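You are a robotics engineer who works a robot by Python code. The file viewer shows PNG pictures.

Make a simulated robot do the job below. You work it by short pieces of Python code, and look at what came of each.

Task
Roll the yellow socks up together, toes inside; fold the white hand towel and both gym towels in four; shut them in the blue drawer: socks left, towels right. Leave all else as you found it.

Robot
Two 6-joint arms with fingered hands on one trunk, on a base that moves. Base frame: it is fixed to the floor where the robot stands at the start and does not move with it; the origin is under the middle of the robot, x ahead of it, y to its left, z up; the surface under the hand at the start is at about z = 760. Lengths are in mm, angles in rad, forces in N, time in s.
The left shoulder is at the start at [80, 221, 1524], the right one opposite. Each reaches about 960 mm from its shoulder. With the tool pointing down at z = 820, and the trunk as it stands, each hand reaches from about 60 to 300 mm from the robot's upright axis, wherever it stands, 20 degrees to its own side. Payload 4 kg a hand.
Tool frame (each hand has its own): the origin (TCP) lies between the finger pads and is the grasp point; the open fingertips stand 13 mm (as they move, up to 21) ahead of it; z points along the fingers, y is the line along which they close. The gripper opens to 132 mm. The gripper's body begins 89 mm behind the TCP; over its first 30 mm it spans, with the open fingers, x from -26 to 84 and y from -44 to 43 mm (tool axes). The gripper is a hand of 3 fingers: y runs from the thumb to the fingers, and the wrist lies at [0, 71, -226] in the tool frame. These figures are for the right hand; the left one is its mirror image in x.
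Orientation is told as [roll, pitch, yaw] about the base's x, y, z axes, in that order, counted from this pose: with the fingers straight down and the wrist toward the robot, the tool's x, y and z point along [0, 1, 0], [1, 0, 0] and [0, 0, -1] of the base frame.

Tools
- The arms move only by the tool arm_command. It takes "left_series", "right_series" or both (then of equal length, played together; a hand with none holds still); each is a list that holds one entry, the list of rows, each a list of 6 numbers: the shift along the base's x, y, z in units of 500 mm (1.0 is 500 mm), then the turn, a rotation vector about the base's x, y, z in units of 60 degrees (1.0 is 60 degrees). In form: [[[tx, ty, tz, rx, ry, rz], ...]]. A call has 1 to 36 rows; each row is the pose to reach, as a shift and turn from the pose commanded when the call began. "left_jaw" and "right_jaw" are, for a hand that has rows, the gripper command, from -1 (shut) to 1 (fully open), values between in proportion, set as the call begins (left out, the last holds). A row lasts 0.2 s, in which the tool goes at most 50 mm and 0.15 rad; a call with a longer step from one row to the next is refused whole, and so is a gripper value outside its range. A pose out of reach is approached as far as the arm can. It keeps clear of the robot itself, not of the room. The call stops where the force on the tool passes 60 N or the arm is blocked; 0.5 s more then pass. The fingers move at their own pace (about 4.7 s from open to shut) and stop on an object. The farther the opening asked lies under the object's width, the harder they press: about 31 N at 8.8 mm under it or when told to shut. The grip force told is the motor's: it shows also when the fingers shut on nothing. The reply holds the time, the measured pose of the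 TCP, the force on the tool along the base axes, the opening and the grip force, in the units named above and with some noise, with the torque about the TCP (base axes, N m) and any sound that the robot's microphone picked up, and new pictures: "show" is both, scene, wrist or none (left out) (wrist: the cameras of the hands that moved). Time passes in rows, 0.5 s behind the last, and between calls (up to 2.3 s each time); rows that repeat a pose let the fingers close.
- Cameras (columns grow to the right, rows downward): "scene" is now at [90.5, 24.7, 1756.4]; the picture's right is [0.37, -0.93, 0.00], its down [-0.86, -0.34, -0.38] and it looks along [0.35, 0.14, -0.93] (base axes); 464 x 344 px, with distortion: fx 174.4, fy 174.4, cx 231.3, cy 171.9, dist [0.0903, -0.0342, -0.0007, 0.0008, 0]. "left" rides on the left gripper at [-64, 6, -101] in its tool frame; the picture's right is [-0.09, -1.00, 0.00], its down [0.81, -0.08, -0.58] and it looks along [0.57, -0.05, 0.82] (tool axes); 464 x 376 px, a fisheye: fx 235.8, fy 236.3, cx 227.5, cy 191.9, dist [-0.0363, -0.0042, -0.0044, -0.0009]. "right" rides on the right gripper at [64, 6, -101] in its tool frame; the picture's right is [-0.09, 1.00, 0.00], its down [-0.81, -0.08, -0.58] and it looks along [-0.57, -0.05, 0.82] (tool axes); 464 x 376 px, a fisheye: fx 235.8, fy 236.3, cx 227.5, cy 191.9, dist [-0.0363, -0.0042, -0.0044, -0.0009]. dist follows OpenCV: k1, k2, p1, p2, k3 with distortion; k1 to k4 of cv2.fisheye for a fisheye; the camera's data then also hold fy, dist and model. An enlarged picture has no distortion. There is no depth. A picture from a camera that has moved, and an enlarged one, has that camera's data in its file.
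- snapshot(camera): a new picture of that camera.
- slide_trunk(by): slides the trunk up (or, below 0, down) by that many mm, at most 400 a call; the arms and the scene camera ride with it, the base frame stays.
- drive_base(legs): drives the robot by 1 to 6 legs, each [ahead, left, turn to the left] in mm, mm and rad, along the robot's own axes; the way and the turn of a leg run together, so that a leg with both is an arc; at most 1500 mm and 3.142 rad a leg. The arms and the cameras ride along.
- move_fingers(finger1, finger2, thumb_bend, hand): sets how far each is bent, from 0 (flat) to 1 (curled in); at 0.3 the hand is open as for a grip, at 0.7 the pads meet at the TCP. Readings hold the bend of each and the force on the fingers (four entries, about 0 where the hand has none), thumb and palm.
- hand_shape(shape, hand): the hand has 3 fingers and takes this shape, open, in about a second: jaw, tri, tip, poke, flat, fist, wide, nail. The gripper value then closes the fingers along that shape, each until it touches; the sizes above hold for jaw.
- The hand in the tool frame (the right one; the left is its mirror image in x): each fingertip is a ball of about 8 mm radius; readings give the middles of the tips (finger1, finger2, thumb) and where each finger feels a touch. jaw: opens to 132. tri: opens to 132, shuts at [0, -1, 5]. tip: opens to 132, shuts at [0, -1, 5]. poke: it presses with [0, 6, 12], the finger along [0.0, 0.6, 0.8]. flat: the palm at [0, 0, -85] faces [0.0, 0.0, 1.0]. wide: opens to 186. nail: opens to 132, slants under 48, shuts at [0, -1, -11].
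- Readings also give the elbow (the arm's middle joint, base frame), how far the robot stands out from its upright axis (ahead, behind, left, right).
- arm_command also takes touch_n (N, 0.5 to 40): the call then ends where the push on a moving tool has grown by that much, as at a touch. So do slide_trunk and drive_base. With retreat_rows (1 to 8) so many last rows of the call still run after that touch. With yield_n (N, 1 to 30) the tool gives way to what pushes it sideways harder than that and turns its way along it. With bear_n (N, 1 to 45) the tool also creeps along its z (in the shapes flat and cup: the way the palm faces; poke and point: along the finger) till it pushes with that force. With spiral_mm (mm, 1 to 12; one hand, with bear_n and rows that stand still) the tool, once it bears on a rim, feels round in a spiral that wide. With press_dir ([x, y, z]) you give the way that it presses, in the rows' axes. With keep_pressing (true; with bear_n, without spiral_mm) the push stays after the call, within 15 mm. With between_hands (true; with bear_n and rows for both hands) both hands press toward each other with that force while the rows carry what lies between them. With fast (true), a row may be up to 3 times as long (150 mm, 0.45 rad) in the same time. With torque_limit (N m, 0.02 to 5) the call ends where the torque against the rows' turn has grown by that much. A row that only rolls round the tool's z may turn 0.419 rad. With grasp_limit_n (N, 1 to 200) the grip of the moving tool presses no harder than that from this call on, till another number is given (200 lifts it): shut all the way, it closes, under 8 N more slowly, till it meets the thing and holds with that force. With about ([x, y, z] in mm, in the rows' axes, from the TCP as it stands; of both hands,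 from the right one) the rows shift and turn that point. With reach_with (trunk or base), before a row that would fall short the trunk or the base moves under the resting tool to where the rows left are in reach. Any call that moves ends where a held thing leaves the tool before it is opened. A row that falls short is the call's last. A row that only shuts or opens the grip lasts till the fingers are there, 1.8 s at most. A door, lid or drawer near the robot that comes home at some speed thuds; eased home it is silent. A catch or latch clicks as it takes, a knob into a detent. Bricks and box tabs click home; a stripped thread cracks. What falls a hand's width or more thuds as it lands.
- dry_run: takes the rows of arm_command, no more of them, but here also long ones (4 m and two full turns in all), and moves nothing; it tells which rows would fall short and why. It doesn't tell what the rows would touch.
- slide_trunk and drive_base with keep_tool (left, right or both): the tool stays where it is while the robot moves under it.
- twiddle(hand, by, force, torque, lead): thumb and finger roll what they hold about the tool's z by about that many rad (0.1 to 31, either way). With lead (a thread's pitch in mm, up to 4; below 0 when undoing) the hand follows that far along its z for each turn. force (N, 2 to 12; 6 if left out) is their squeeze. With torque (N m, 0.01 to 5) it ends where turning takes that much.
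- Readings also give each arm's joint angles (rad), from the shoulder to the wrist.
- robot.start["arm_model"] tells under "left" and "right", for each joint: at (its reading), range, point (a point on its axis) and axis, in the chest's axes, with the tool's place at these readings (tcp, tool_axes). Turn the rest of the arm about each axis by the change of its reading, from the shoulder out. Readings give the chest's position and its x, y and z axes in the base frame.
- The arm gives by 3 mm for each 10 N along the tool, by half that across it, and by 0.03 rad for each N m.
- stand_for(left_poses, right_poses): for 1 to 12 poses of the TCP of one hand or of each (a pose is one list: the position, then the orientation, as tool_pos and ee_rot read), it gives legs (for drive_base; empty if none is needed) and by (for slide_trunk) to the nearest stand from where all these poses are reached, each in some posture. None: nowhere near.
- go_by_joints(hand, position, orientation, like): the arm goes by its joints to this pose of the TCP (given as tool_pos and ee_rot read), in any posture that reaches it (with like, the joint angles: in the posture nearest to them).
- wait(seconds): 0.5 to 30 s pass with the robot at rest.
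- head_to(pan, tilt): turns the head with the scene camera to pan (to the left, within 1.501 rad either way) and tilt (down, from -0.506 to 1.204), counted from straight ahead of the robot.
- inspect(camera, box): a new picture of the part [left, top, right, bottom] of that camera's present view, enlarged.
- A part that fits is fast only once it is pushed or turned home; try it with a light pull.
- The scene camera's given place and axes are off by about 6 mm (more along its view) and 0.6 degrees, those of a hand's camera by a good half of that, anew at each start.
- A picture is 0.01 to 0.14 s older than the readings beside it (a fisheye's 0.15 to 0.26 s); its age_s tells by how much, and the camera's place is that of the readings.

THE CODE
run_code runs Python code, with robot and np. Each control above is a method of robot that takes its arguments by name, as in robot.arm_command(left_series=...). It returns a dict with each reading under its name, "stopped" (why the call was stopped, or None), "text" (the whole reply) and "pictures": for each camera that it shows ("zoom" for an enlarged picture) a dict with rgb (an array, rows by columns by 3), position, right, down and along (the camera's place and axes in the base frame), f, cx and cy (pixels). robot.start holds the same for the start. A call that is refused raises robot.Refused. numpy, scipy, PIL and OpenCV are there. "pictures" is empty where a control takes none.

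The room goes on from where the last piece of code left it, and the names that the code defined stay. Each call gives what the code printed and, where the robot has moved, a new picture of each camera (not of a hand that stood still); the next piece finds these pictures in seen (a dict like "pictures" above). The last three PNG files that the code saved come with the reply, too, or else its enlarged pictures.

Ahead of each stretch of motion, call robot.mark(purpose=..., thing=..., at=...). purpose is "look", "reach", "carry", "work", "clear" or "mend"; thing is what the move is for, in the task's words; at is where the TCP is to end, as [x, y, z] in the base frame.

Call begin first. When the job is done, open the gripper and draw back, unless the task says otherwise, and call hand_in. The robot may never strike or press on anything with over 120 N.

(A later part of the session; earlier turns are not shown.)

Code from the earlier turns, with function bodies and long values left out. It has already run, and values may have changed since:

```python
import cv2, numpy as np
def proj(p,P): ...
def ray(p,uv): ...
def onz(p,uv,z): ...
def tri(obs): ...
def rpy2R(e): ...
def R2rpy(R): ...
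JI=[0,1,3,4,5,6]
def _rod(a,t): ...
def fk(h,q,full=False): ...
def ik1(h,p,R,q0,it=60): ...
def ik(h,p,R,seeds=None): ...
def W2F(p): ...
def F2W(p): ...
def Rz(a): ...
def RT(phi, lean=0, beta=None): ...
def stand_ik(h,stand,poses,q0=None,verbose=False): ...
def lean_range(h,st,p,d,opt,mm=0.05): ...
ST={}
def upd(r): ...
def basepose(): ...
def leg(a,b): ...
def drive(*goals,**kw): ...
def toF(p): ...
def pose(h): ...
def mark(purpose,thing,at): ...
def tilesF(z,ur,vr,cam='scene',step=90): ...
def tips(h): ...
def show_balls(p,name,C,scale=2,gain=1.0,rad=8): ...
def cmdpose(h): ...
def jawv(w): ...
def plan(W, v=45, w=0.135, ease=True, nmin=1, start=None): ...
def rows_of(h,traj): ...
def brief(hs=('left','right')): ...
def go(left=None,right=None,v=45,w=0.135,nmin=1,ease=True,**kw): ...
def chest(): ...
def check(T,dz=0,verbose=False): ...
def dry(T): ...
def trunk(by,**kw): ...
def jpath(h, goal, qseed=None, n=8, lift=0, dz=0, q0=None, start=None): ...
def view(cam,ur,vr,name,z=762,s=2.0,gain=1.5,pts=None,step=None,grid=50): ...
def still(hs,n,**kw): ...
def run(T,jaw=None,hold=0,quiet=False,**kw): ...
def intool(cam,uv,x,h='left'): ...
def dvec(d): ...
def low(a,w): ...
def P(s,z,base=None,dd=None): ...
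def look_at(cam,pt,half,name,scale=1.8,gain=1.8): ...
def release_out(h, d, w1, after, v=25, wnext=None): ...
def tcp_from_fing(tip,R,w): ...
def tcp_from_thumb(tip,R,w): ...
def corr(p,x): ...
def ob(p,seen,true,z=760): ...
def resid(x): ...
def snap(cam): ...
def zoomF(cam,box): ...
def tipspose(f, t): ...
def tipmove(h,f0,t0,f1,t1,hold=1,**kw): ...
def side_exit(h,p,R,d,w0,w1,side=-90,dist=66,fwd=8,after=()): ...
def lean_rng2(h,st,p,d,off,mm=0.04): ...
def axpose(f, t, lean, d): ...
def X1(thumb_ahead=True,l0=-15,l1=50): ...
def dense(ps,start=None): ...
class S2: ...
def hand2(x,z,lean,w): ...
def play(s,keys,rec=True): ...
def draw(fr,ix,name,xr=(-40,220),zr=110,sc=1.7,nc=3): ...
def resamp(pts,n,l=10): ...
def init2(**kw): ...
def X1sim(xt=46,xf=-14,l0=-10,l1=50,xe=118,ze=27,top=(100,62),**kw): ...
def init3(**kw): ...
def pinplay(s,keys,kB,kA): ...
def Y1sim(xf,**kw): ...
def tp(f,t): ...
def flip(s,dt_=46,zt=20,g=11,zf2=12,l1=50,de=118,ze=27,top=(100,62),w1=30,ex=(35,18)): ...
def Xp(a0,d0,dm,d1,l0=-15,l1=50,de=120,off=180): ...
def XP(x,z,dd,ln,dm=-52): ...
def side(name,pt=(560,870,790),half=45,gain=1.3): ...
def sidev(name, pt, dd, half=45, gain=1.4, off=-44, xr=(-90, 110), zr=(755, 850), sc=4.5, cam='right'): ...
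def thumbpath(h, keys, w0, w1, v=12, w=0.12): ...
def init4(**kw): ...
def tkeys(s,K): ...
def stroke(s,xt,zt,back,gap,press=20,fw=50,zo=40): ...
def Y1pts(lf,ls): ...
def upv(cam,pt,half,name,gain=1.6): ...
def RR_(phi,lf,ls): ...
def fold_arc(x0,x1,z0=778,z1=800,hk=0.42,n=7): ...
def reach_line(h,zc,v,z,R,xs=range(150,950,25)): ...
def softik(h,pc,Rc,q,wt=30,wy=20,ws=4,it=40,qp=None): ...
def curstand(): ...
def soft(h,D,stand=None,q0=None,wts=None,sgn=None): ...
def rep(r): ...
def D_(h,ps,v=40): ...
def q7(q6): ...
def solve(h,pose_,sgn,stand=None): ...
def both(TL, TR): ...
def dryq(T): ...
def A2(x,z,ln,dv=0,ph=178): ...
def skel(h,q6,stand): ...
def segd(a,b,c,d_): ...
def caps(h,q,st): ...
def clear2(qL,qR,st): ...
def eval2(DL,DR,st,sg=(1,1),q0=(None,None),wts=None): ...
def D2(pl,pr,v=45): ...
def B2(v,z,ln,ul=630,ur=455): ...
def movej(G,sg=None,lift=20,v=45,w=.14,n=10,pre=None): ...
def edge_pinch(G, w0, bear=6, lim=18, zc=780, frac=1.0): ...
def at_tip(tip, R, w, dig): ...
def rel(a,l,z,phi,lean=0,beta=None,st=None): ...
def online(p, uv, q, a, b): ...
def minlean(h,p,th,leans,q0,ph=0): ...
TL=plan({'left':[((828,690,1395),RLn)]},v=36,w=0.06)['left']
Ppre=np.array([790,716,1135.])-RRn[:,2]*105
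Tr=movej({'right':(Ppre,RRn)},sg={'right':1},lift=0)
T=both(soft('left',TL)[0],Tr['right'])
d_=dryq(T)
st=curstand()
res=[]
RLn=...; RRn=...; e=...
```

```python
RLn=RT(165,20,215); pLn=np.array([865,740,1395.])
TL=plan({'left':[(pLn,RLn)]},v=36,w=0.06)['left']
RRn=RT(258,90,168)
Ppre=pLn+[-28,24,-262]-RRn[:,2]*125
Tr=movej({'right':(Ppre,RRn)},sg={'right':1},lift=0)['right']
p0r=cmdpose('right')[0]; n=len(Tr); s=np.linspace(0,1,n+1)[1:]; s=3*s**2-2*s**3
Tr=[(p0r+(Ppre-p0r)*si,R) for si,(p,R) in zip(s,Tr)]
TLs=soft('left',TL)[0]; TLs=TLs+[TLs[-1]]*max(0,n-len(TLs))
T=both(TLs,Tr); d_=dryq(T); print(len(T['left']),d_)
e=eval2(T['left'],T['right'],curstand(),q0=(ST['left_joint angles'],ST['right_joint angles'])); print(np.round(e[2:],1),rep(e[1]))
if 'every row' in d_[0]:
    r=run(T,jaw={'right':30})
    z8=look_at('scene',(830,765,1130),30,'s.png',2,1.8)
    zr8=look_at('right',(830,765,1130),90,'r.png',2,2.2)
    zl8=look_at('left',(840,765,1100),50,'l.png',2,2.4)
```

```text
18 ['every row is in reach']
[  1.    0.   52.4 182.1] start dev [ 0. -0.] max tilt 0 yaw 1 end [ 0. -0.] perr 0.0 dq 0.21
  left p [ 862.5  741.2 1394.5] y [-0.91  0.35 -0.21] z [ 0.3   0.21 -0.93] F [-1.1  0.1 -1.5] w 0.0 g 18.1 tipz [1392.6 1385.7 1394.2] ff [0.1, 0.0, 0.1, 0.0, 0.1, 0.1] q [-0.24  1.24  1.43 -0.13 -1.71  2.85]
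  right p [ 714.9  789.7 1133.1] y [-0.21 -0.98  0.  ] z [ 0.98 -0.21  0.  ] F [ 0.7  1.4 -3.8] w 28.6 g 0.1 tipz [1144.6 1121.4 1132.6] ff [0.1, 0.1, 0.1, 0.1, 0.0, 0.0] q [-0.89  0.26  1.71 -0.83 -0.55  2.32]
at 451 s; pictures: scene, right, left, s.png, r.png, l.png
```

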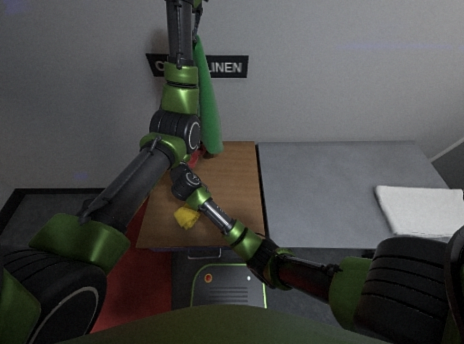

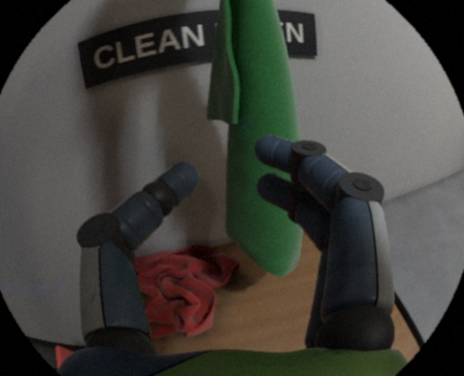

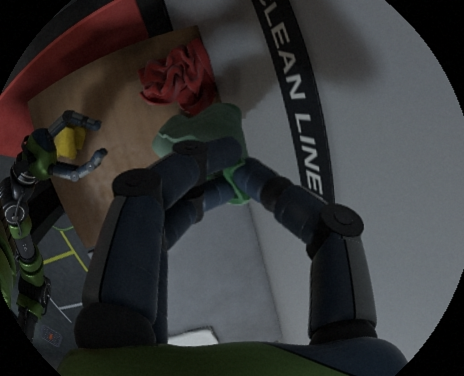

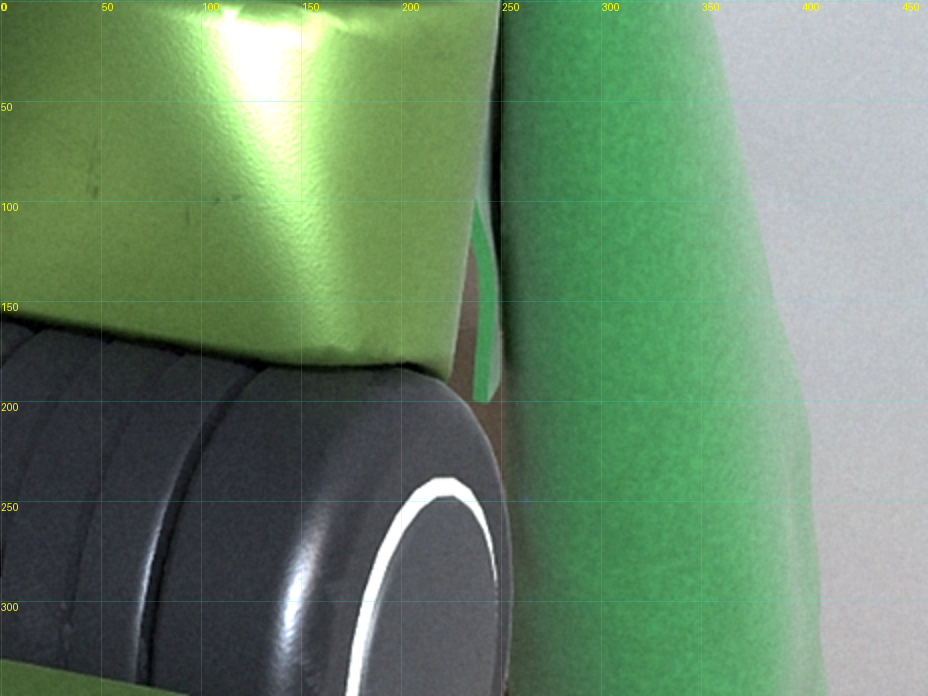

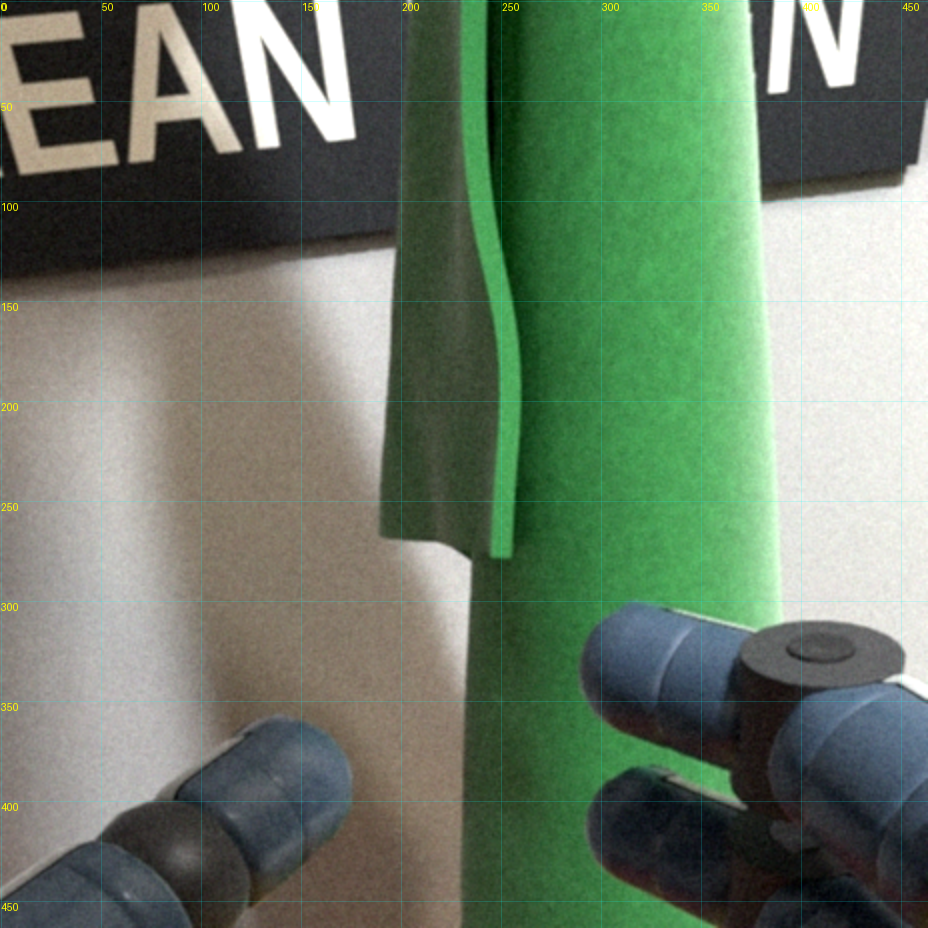

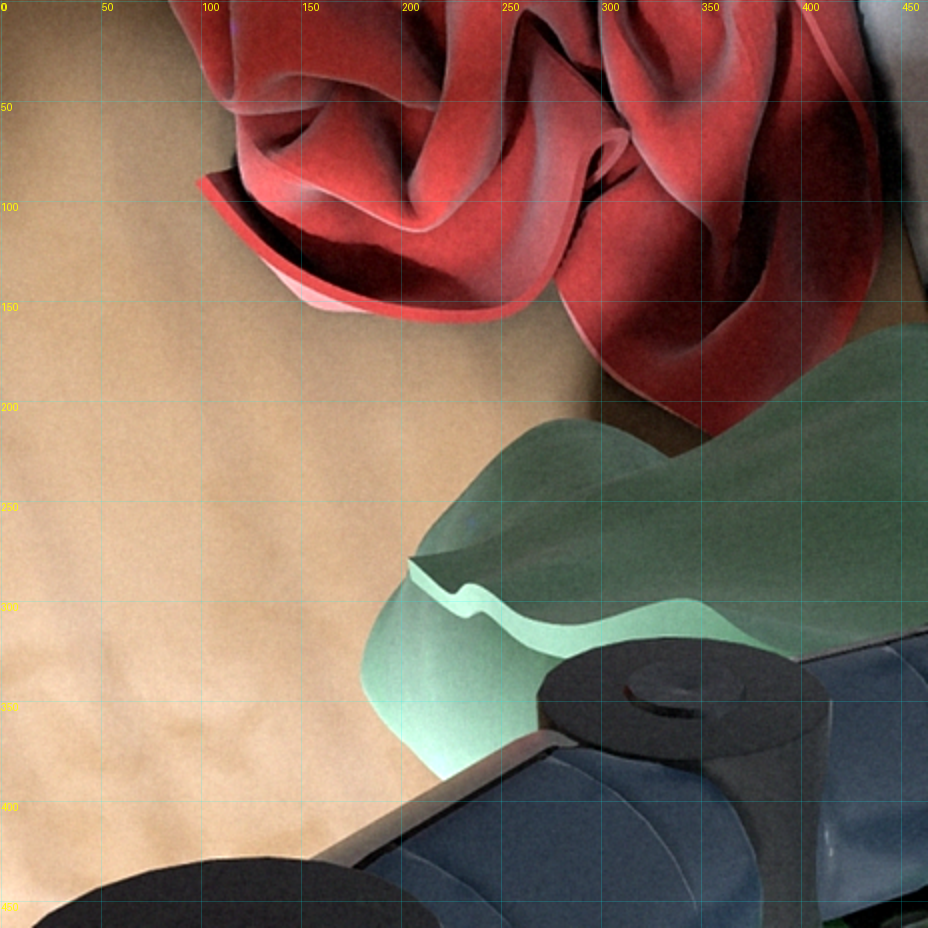

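```python
z8=look_at('scene',(830,765,1130),30,'s.png',2,1.8)
zr8=look_at('right',(830,765,1130),90,'r.png',2,2.2)
zl8=look_at('left',(840,765,1100),50,'l.png',2,2.4)
```

```text
at 451 s; pictures: s.png, r.png, l.png
```

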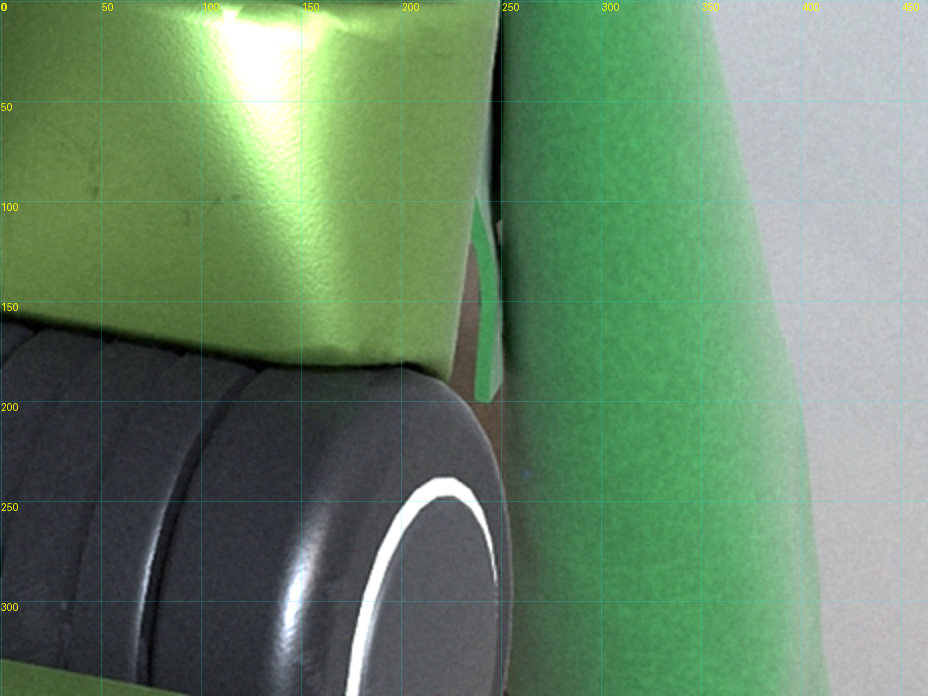

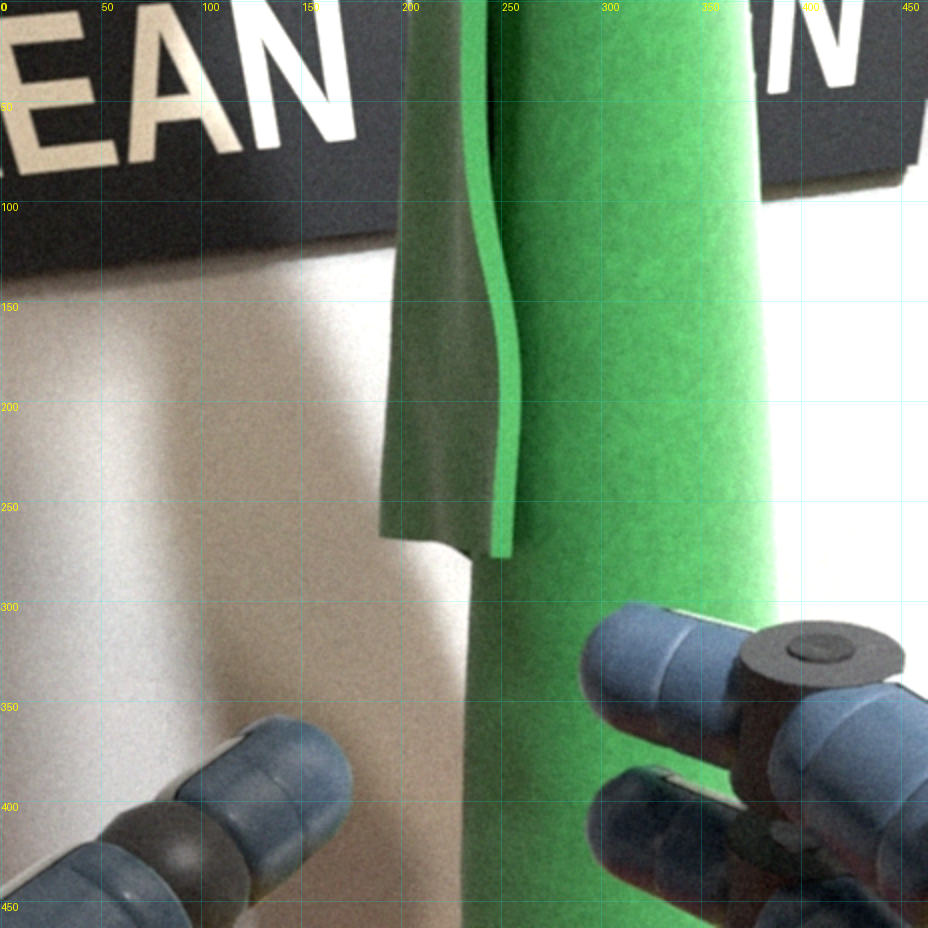

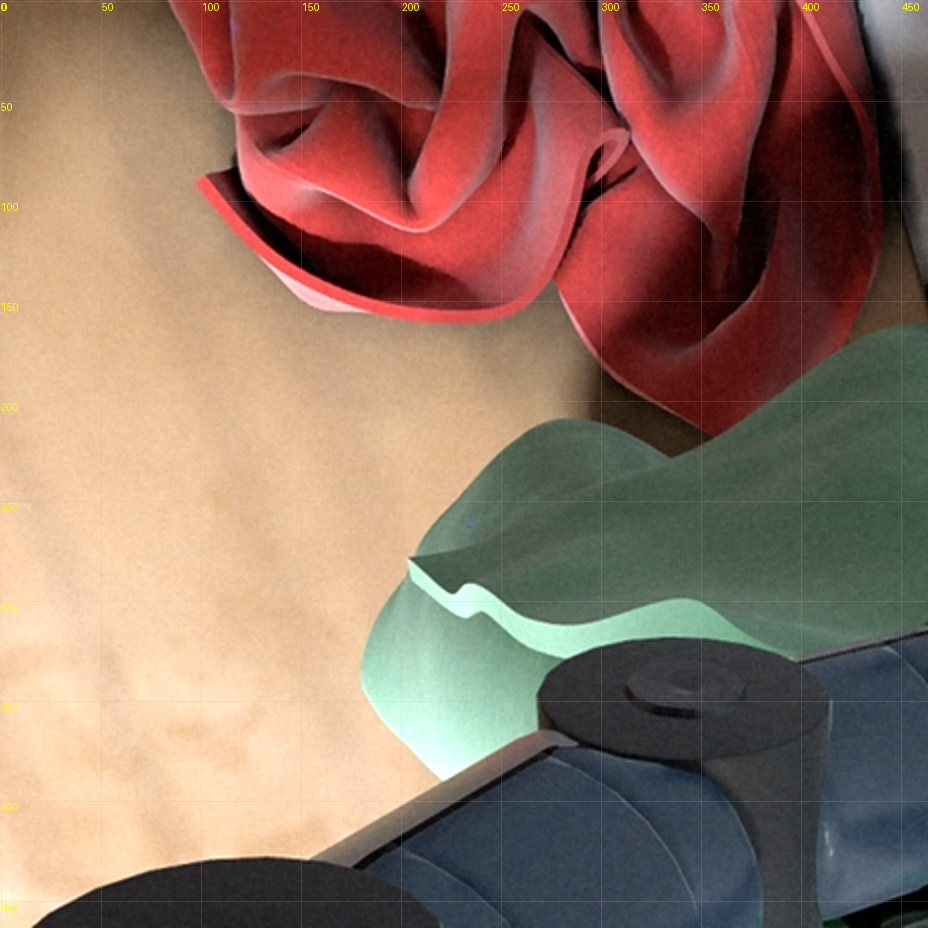

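```python
G4,e_=tri([(z8,(241,200)),(zr8,(250,277)),(zl8,(204,282))]); print('G4',G4,e_, tri([(zr8,(250,277)),(zl8,(204,282))]))
def sil(p,a,b,z):
    # horizontal line in which the plane through the camera and the image line a-b cuts the height z
    n=np.cross(ray(p,a)[0],ray(p,b)[0]); c=p['position']
    return [ (u,round(c[1]-(n[0]*(u-c[0])+n[2]*(z-c[2]))/n[1],1)) for u in (800,830,860,890,920)]
zq=G4[2]+18
print('scene fold L',sil(z8,(251,100),(253,190),zq)); print('scene R',sil(z8,(375,100),(400,200),zq))
print('right fold L',sil(zr8,(235,285),(230,450),zq)); print('right R',sil(zr8,(380,150),(390,300),zq))
print('right sheet L',sil(zr8,(198,130),(189,265),zq)); print('edge',sil(zr8,(254,200),(250,277),zq),sil(z8,(243,150),(241,200),zq))
for uv in ((204,280),(250,268),(300,245),(335,228),(400,190),(440,163)): print(uv,onz(zl8,uv,G4[2]-10)[0].round(),onz(zl8,uv,G4[2]-40)[0].round())
print('lower lobe',[onz(zl8,uv,920)[0].round() for uv in ((280,208),(215,265),(180,335),(220,388))])
```

```text
G4 [ 815.71  761.84 1126.19] [3.3260660990033992, 3.2059036882834513, 2.1592487936917872] (array([ 817.15,  761.76, 1128.61]), [1.6904451657217792, 1.6904451657214759])
scene fold L [(800, np.float64(751.1)), (830, np.float64(754.2)), (860, np.float64(757.3)), (890, np.float64(760.4)), (920, np.float64(763.5))]
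scene R [(800, np.float64(670.0)), (830, np.float64(675.9)), (860, np.float64(681.8)), (890, np.float64(687.7)), (920, np.float64(693.6))]
right fold L [(800, np.float64(768.7)), (830, np.float64(761.8)), (860, np.float64(754.9)), (890, np.float64(748.1)), (920, np.float64(741.2))]
right R [(800, np.float64(707.2)), (830, np.float64(692.9)), (860, np.float64(678.6)), (890, np.float64(664.3)), (920, np.float64(650.0))]
right sheet L [(800, np.float64(786.9)), (830, np.float64(782.2)), (860, np.float64(777.5)), (890, np.float64(772.8)), (920, np.float64(768.0))]
edge [(800, np.float64(762.6)), (830, np.float64(754.7)), (860, np.float64(746.8)), (890, np.float64(738.9)), (920, np.float64(731.0))] [(800, np.float64(757.5)), (830, np.float64(759.5)), (860, np.float64(761.5)), (890, np.float64(763.5)), (920, np.float64(765.5))]
(204, 280) [ 817.  764. 1116.] [ 815.  762. 1086.]
(250, 268) [ 835.  763. 1116.] [ 835.  761. 1086.]
(300, 245) [ 857.  766. 1116.] [ 858.  764. 1086.]
(335, 228) [ 873.  768. 1116.] [ 875.  767. 1086.]
(400, 190) [ 903.  774. 1116.] [ 907.  774. 1086.]
(440, 163) [ 921.  780. 1116.] [ 927.  780. 1086.]
lower lobe [array([860., 781., 920.]), array([812., 761., 920.]), array([778., 729., 920.]), array([788., 691., 920.])]
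at 451 s; pictures: none, as the robot has not moved
```

```python
RRn=RT(268,90,178)
W=[((775,768,1146),RRn),((805,767,1146),RRn),((827,766,1146),RRn)]
T=plan({'right':W},v=16); d_=dryq(T); print(len(T['right']),d_)
if 'every row' in d_[0]:
    r=run(T,jaw={'right':22})
    zr8=look_at('right',(825,762,1146),70,'r.png',2,2.2)
    zl8=look_at('left',(830,760,1146),40,'l.png',2,2.4)
```

```text
9 ['every row is in reach']
  right p [ 827.7  765.8 1145.7] y [-0.04 -1.   -0.  ] z [ 1.   -0.04  0.  ] F [ 0.4  0.7 -4.9] w 21.9 g 0.1 tipz [1157.4 1133.6 1145.7] ff [0.0, 0.1, 0.1, 0.0, 0.1, 0.2] q [-0.62  0.38  1.57  0.13 -0.38  1.44]
at 456 s; pictures: scene, right, r.png, l.png
```

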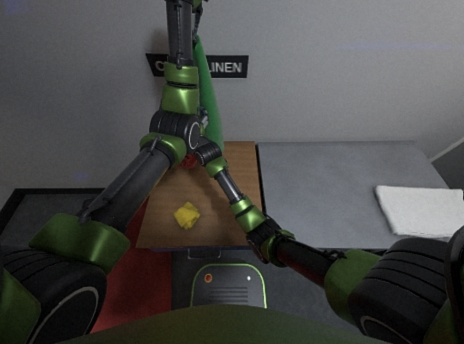

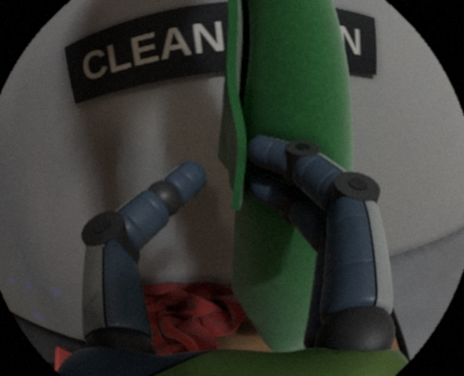

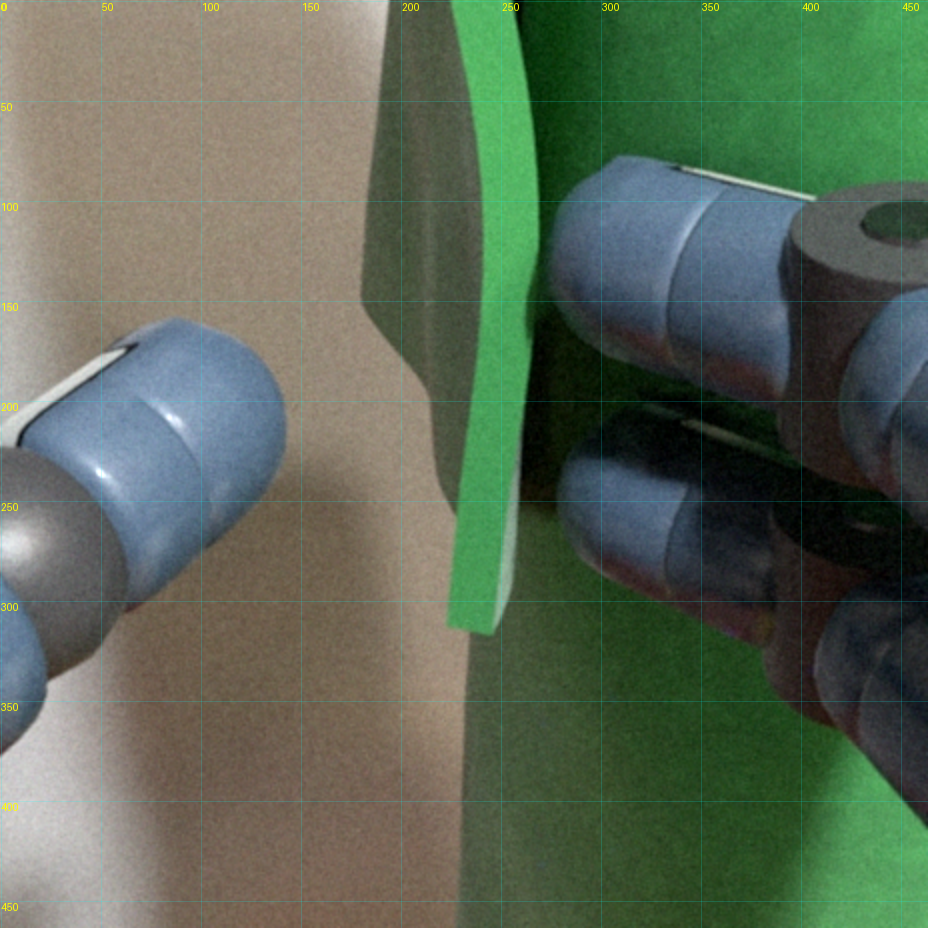

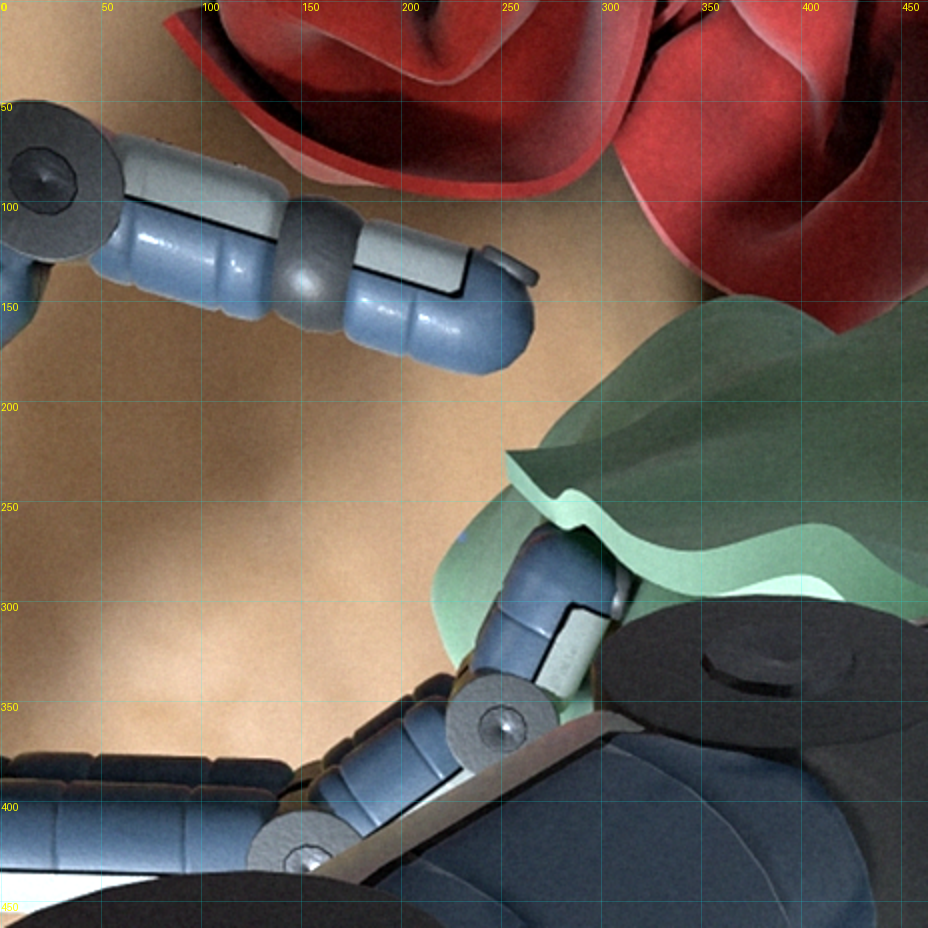

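```python
W=[((829,776,1145),RRn),((840,779,1144),RRn)]
r=go(right=W,v=6)
zr8=look_at('right',(838,775,1146),70,'r.png',2,2.2)
zl8=look_at('left',(835,765,1146),40,'l.png',2,2.4)
```

```text
right p [ 840.7  778.4 1143.1] y [-0.04 -1.    0.  ] z [ 1.   -0.04  0.  ] F [ 0.6  1.2 -4.3] w 21.9 g 0.0 tipz [1154.8 1131.  1143.1] ff [0.0, 0.0, 0.1, 0.0, 0.0, 0.1] q [-0.63  0.42  1.49  0.13 -0.35  1.45]
at 460 s; pictures: scene, right, r.png, l.png
```

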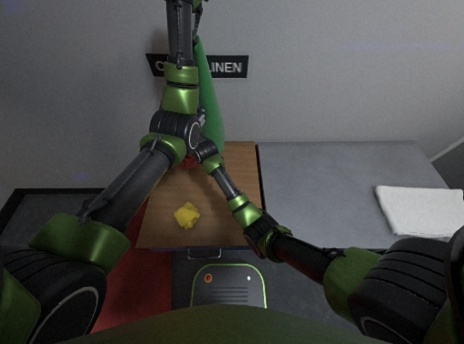

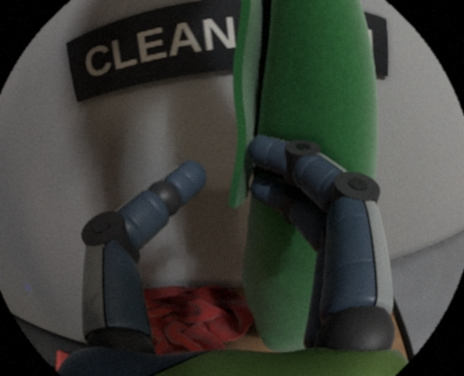

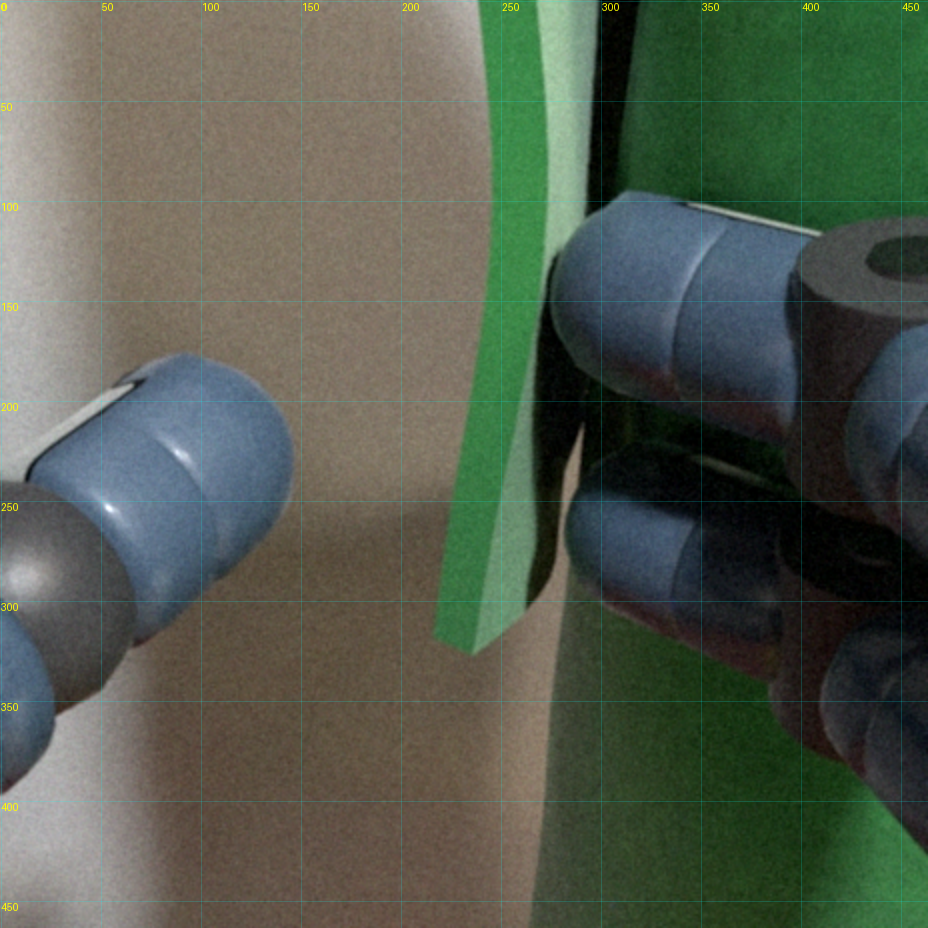

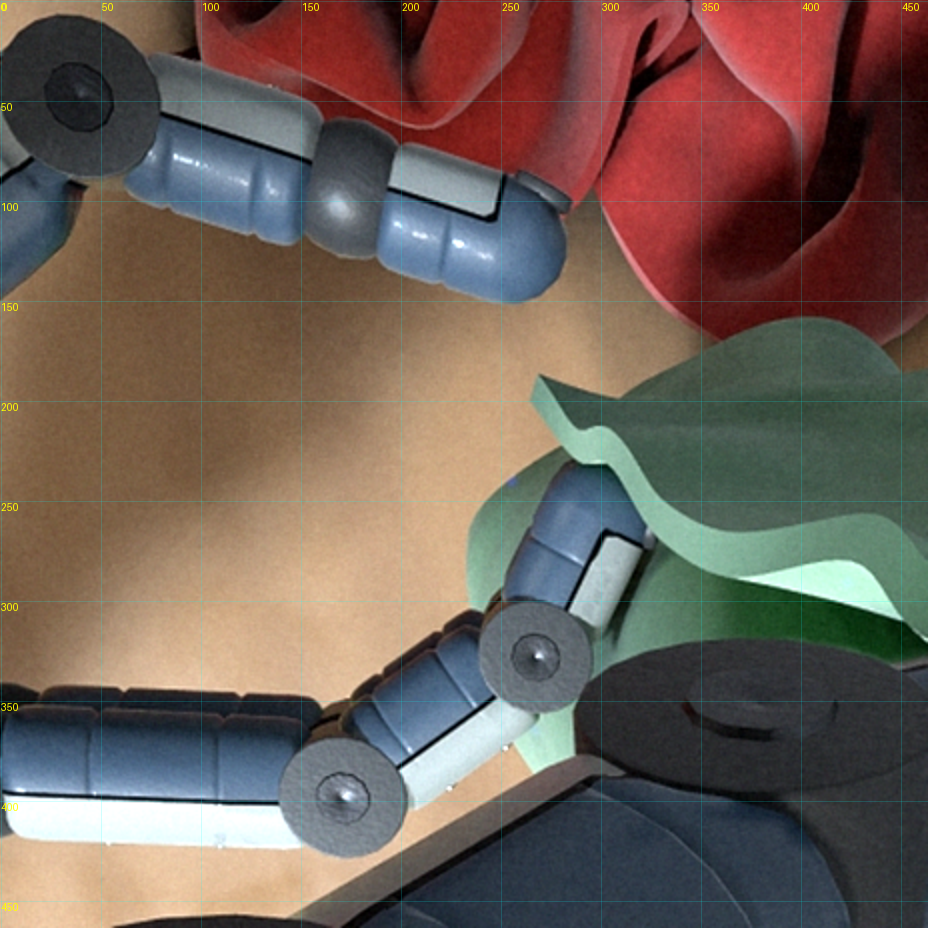

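```python
print('corner now',tri([(zr8,(227,322)),(zl8,(268,190))]), tips('right').round())
st=curstand(); qL=np.array(ST['left_joint angles'])[JI]
for th in (-15,-22,-30,-38):
  for ln in (90,80,100):
    R=RT(270+th,ln,180+th); tip=np.array([830,748,1143.]); p=at_tip(tip,R,22,1)[0]
    D=D_('right',[cmdpose('right'),(p-dvec(10)*35,R),(p,R)],v=20)
    r_=soft('right',D); c=min(clear2(qL,q,st) for q in r_[3]); el=min(clear2(qL,q,st)[1] for q in r_[3])
    print(th,ln,rep(r_),np.round(c),round(el),r_[3][-1].round(2))
```

```text
corner now (array([ 843.86,  779.09, 1124.72]), [1.9618493538196125, 1.9618493538198578]) [[ 846.  759. 1155.]
 [ 846.  759. 1131.]
 [ 845.  797. 1143.]]
-15 90 start dev [ 0. -0.] max tilt 1 yaw 4 end [ 0. -1.] perr 0.0 dq 0.25 [ 51. 217.] 217 [-0.7   0.46  1.43 -0.67 -0.41  2.2 ]
-15 80 start dev [ 0. -0.] max tilt 0 yaw 3 end [ 0. -0.] perr 0.0 dq 0.23 [ 13. 221.] 219 [-0.7   0.49  1.49 -0.45 -0.6   2.1 ]
-15 100 start dev [ 0. -0.] max tilt 2 yaw 7 end [ 2. -3.] perr 0.0 dq 0.27 [ 69. 238.] 217 [-0.68  0.43  1.38 -0.92 -0.22  2.35]
-22 90 start dev [ 0. -0.] max tilt 1 yaw 5 end [ 0. -1.] perr 0.0 dq 0.37 [ 47. 216.] 216 [-0.74  0.52  1.34 -0.99 -0.5   2.5 ]
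-22 80 start dev [ 0. -0.] max tilt 0 yaw 3 end [ 0. -0.] perr 0.0 dq 0.26 [ 14. 223.] 217 [-0.74  0.55  1.4  -0.71 -0.65  2.34]
-22 100 start dev [ 0. -0.] max tilt 3 yaw 6 end [ 1. -1.] perr 0.0 dq 0.43 [ 69. 238.] 213 [-0.74  0.51  1.24 -1.45 -0.4   2.84]
-30 90 start dev [ 0. -0.] max tilt 1 yaw 5 end [ 0. -0.] perr 0.0 dq 0.38 [ 47. 214.] 214 [-0.78  0.6   1.19 -1.24 -0.63  2.74]
-30 80 start dev [ 0. -0.] max tilt 1 yaw 4 end [ 0. -0.] perr 0.0 dq 0.31 [ 19. 218.] 218 [-0.77  0.63  1.27 -0.94 -0.73  2.57]
-30 100 start dev [ 0. -0.] max tilt 3 yaw 6 end [ 3. -2.] perr 0.0 dq 0.49 [ 68. 216.] 213 [-0.76  0.57  1.15 -1.47 -0.53  2.85]
-38 90 start dev [ 0. -0.] max tilt 1 yaw 5 end [ 1. -2.] perr 0.0 dq 0.38 [ 47. 218.] 216 [-0.79  0.68  1.06 -1.34 -0.74  2.85]
-38 80 start dev [ 0. -0.] max tilt 1 yaw 4 end [ 0. -0.] perr 0.0 dq 0.33 [ 26. 219.] 219 [-0.79  0.72  1.1  -1.13 -0.83  2.77]
-38 100 start dev [ 0. -0.] max tilt 5 yaw 6 end [ 5. -5.] perr 0.1 dq 0.44 [ 64. 218.] 215 [-0.78  0.63  1.06 -1.48 -0.65  2.85]
at 460 s; pictures: none, as the robot has not moved
```

```python
RRn=RT(240,90,150); wq=28
f0=np.array([793,741,1143.])
W=[(cmdpose('right')[0]+[-25,-8,0],RT(264,90,174)),at_tip(f0,RRn,wq,1)]
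T=plan({'right':W},v=16,w=0.07); T={'right':soft('right',T['right'])[0]}; d_=dryq(T); print(len(T['right']),d_)
if 'every row' in d_[0]:
    r=run(T,jaw={'right':wq},hold=2)
    zr8=look_at('right',(820,760,1140),70,'r.png',2,2.2)
    zl8=look_at('left',(825,760,1140),40,'l.png',2,2.4)
    print(tips('right').round(1),proj(zr8,G4).round(),proj(zl8,G4).round())
```

```text
9 ['every row is in reach']
  note: ['left_mean force: [-1.02, 0.0, -1.66]', 'right_mean force: [0.83, 1.4, -2.77]']
  right p [ 801.1  762.4 1142.8] y [-0.49 -0.87  0.  ] z [ 0.87 -0.49  0.  ] F [ 1.   1.5 -2.7] w 27.5 g 0.1 tipz [1155.5 1130.7 1142.8] ff [0.0, 0.0, 0.0, 0.1, 0.0, 0.0] q [-0.81  0.51  1.36 -1.18 -0.68  2.66]
[[ 794.4  741.3 1155.5]
 [ 795.1  740.  1130.7]
 [ 815.7  780.6 1142.8]] [248. 313.] [229. 254.]
at 466 s; pictures: scene, right, r.png, l.png
```

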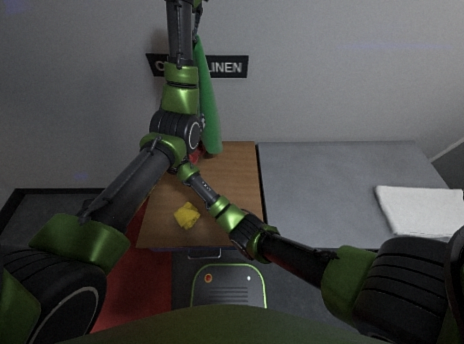

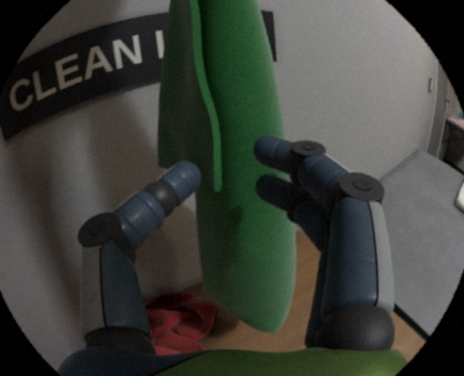

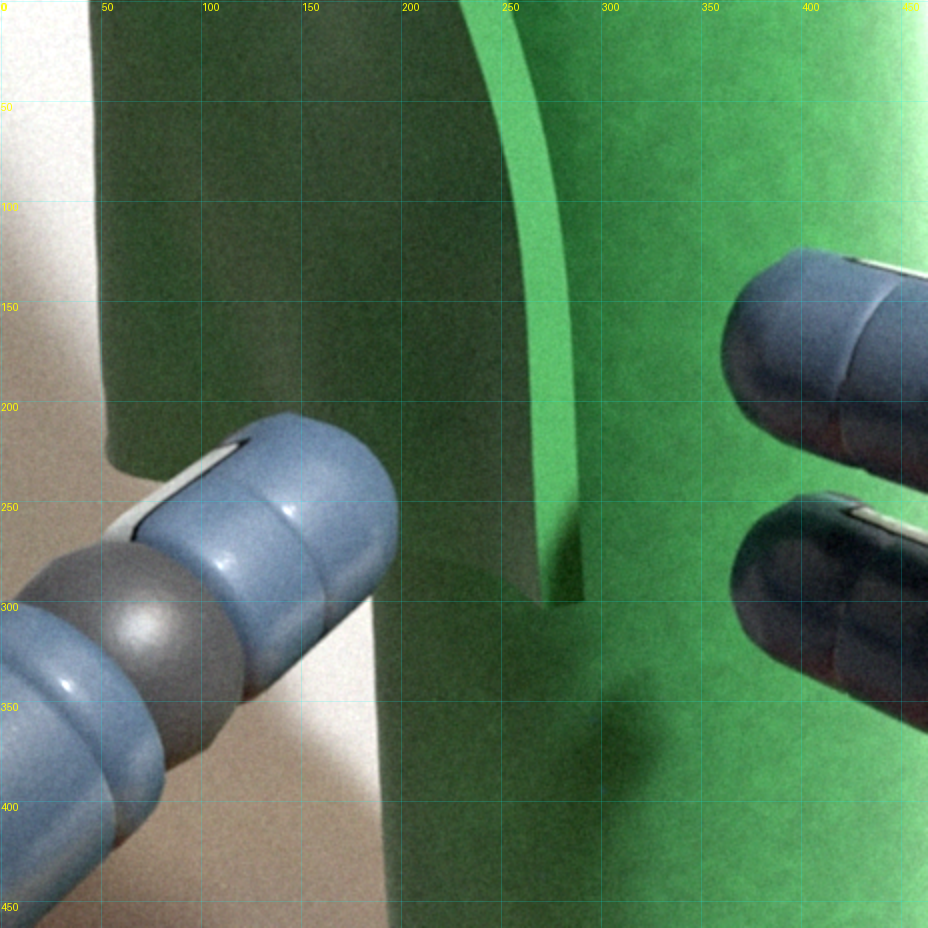

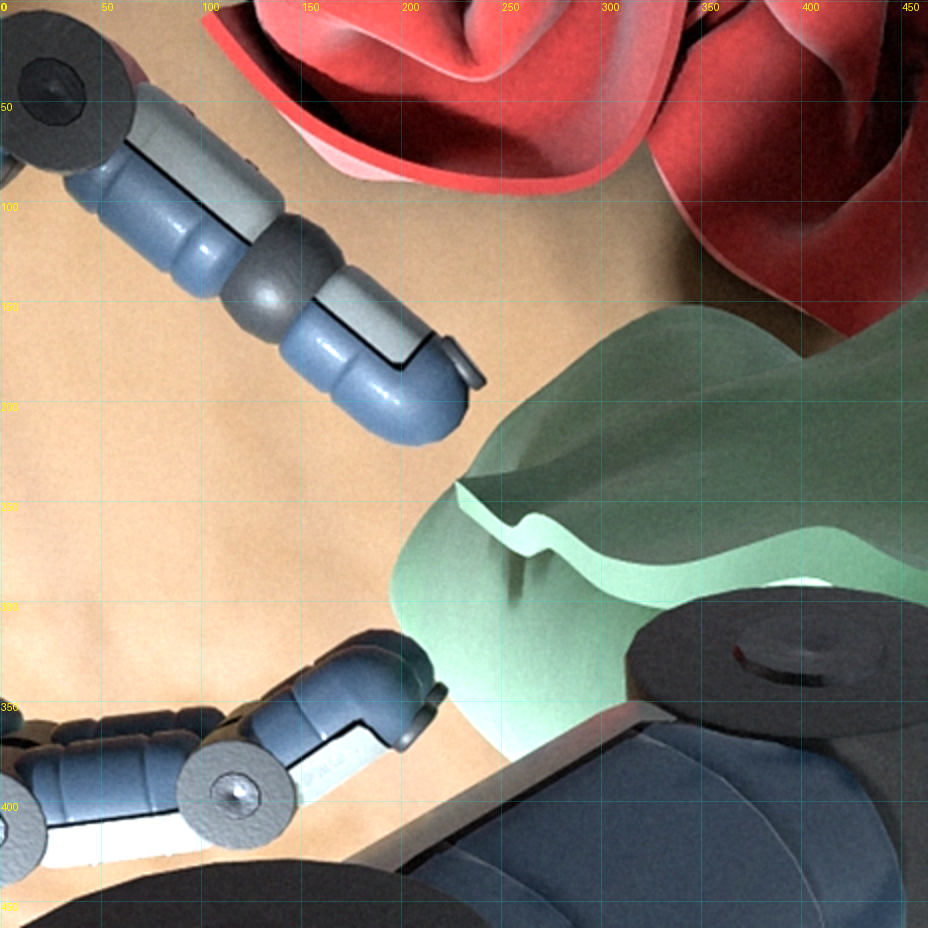

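```python
Gc,e_=tri([(zr8,(280,301)),(zl8,(229,245))]); print(Gc,e_)
print('check thumb',onz(zl8,(205,193),1143)[0].round(1),'finger',onz(zl8,(192,343),1155)[0].round(1))
zq=1145
print('edge',online(zr8,(278,200),zl8,(229,245),(262,268)),online(zr8,(270,100),zl8,(229,245),(262,268)))
print('fold L',sil(zr8,(186,300),(194,460),zq))
print([onz(zl8,uv,1120)[0].round() for uv in ((229,240),(270,232),(320,208),(400,178))])
```

```text
[ 814.94  760.19 1127.77] [4.6984792991040685, 4.698479299103811]
check thumb [ 816.9  780.9 1143. ] finger [ 798.7  742.9 1155. ]
edge [ 832.89  744.23 1138.25] [ 836.77  741.86 1158.41]
fold L [(800, np.float64(778.5)), (830, np.float64(766.6)), (860, np.float64(754.7)), (890, np.float64(742.9)), (920, np.float64(731.0))]
[array([ 817.,  766., 1120.]), array([ 830.,  764., 1120.]), array([ 847.,  767., 1120.]), array([ 874.,  768., 1120.])]
at 466 s; pictures: none, as the robot has not moved
```

```python
W=[at_tip((815,746,1142),RRn,wq,1),at_tip((831,749,1141),RRn,wq,1)]
T=plan({'right':W},v=10); T={'right':soft('right',T['right'])[0]}; d_=dryq(T); print(len(T['right']),d_)
if 'every row' in d_[0]:
    r=run(T)
    zr8=look_at('right',(830,760,1140),70,'r.png',2,2.2)
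    zl8=look_at('left',(830,760,1140),40,'l.png',2,2.4)
    print(tips('right').round(1),proj(zr8,G4).round(),proj(zl8,G4).round())
```

```text
5 ['every row is in reach']
  right p [ 838.3  769.6 1140.8] y [-0.5  -0.87  0.  ] z [ 0.87 -0.5   0.  ] F [ 1.3  1.1 -3. ] w 27.5 g 0.1 tipz [1153.5 1128.7 1140.8] ff [0.0, 0.0, 0.1, 0.0, 0.0, 0.0] q [-0.78  0.61  1.19 -1.25 -0.63  2.75]
[[ 831.5  748.6 1153.5]
 [ 832.1  747.3 1128.7]
 [ 853.2  787.7 1140.8]] [267. 351.] [212. 259.]
at 472 s; pictures: scene, right, r.png, l.png
```

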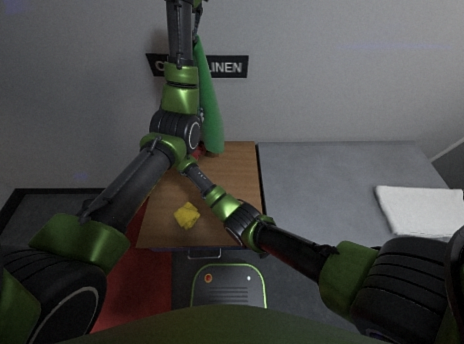

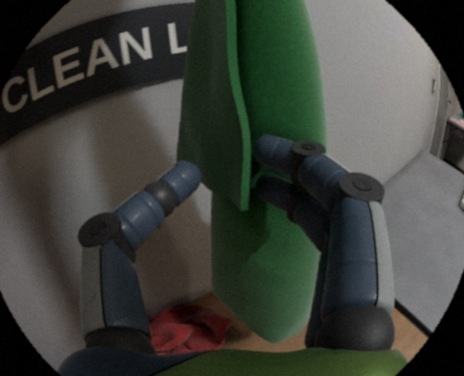

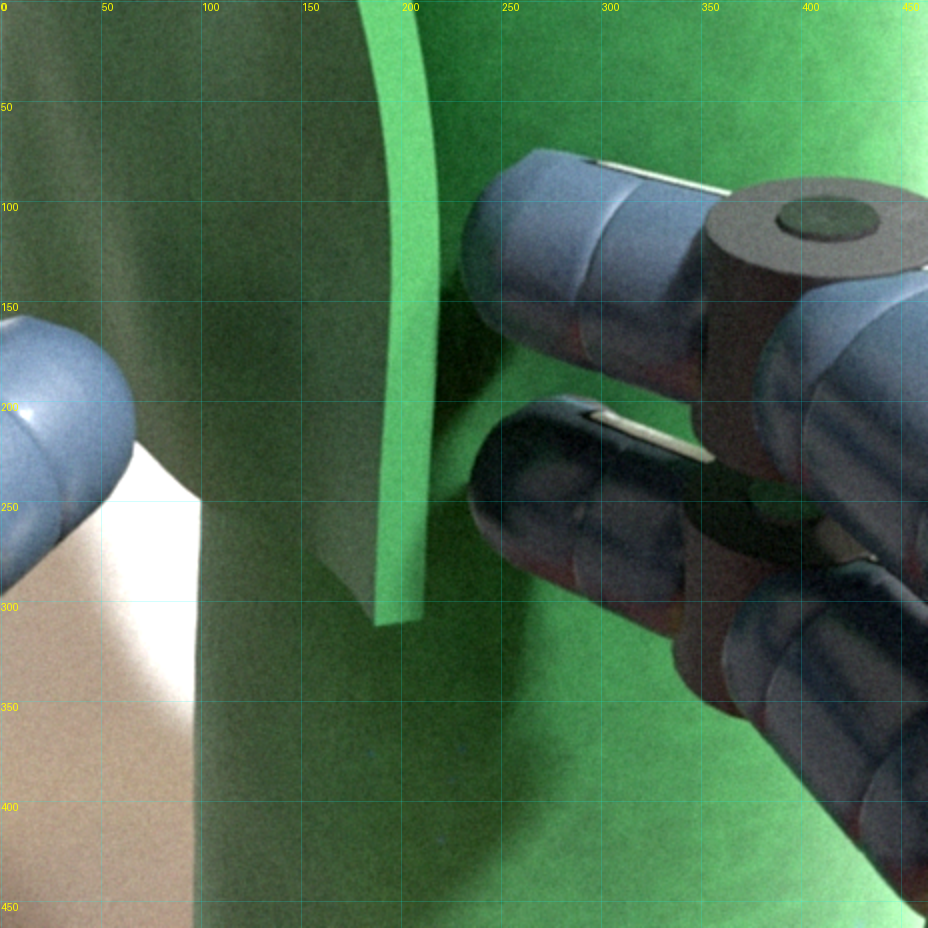

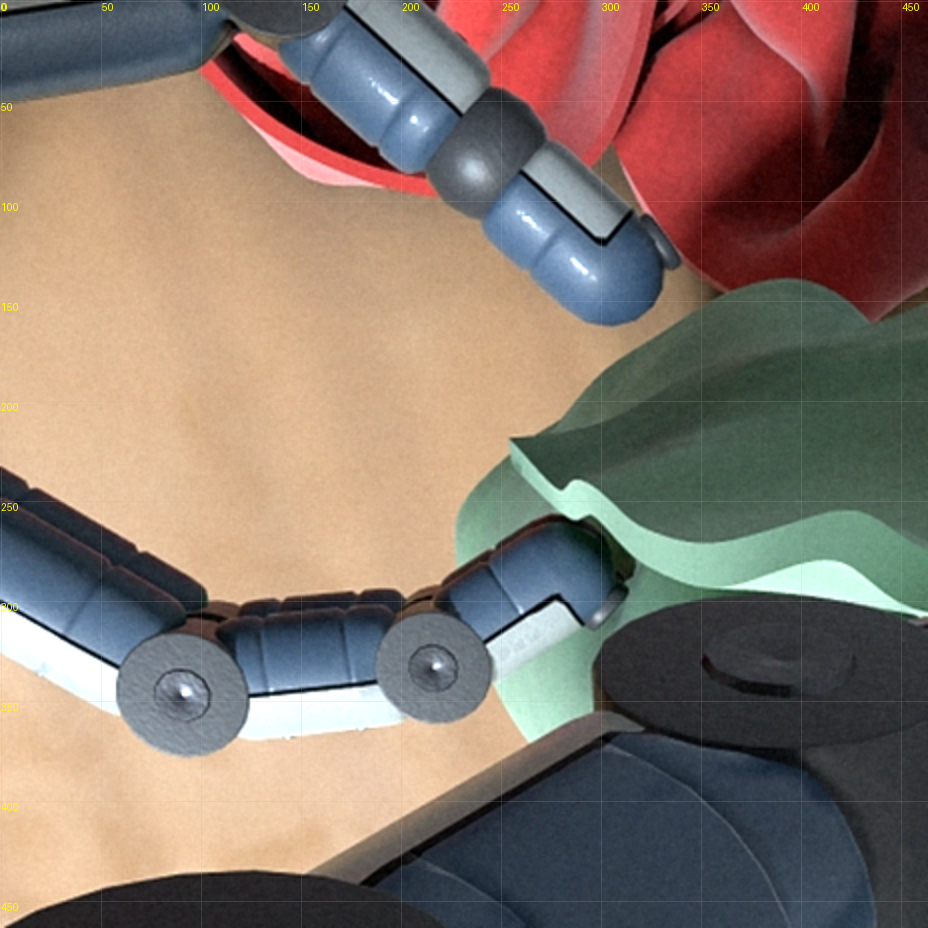

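```python
p,R=cmdpose('right')
Tq=[(p+R[:,1]*min(11,2.6*(i+1))+np.array([0,0,min(3,i+1.)]),R) for i in range(7)]
r=run({'right':Tq},jaw={'right':0},grasp_limit_n=20)
zr8=look_at('right',pose('right')[0],60,'r.png',2,2.2)
zl8=look_at('left',(830,760,1140),40,'l.png',2,2.4)
```

```text
note: ['left_mean force: [-0.97, 0.04, -1.73]', 'right_mean force: [0.59, 1.8, -2.8]']
  right p [ 833.1  760.1 1144.2] y [-0.5  -0.87  0.  ] z [ 0.87 -0.5   0.  ] F [ 1.   1.5 -2.8] w 0.0 g 20.5 tipz [1156.5 1132.1 1144. ] ff [0.0, 0.1, 0.0, 0.0, 0.0, 0.1] q [-0.77  0.57  1.25 -1.21 -0.64  2.7 ]
at 477 s; pictures: scene, right, r.png, l.png
```

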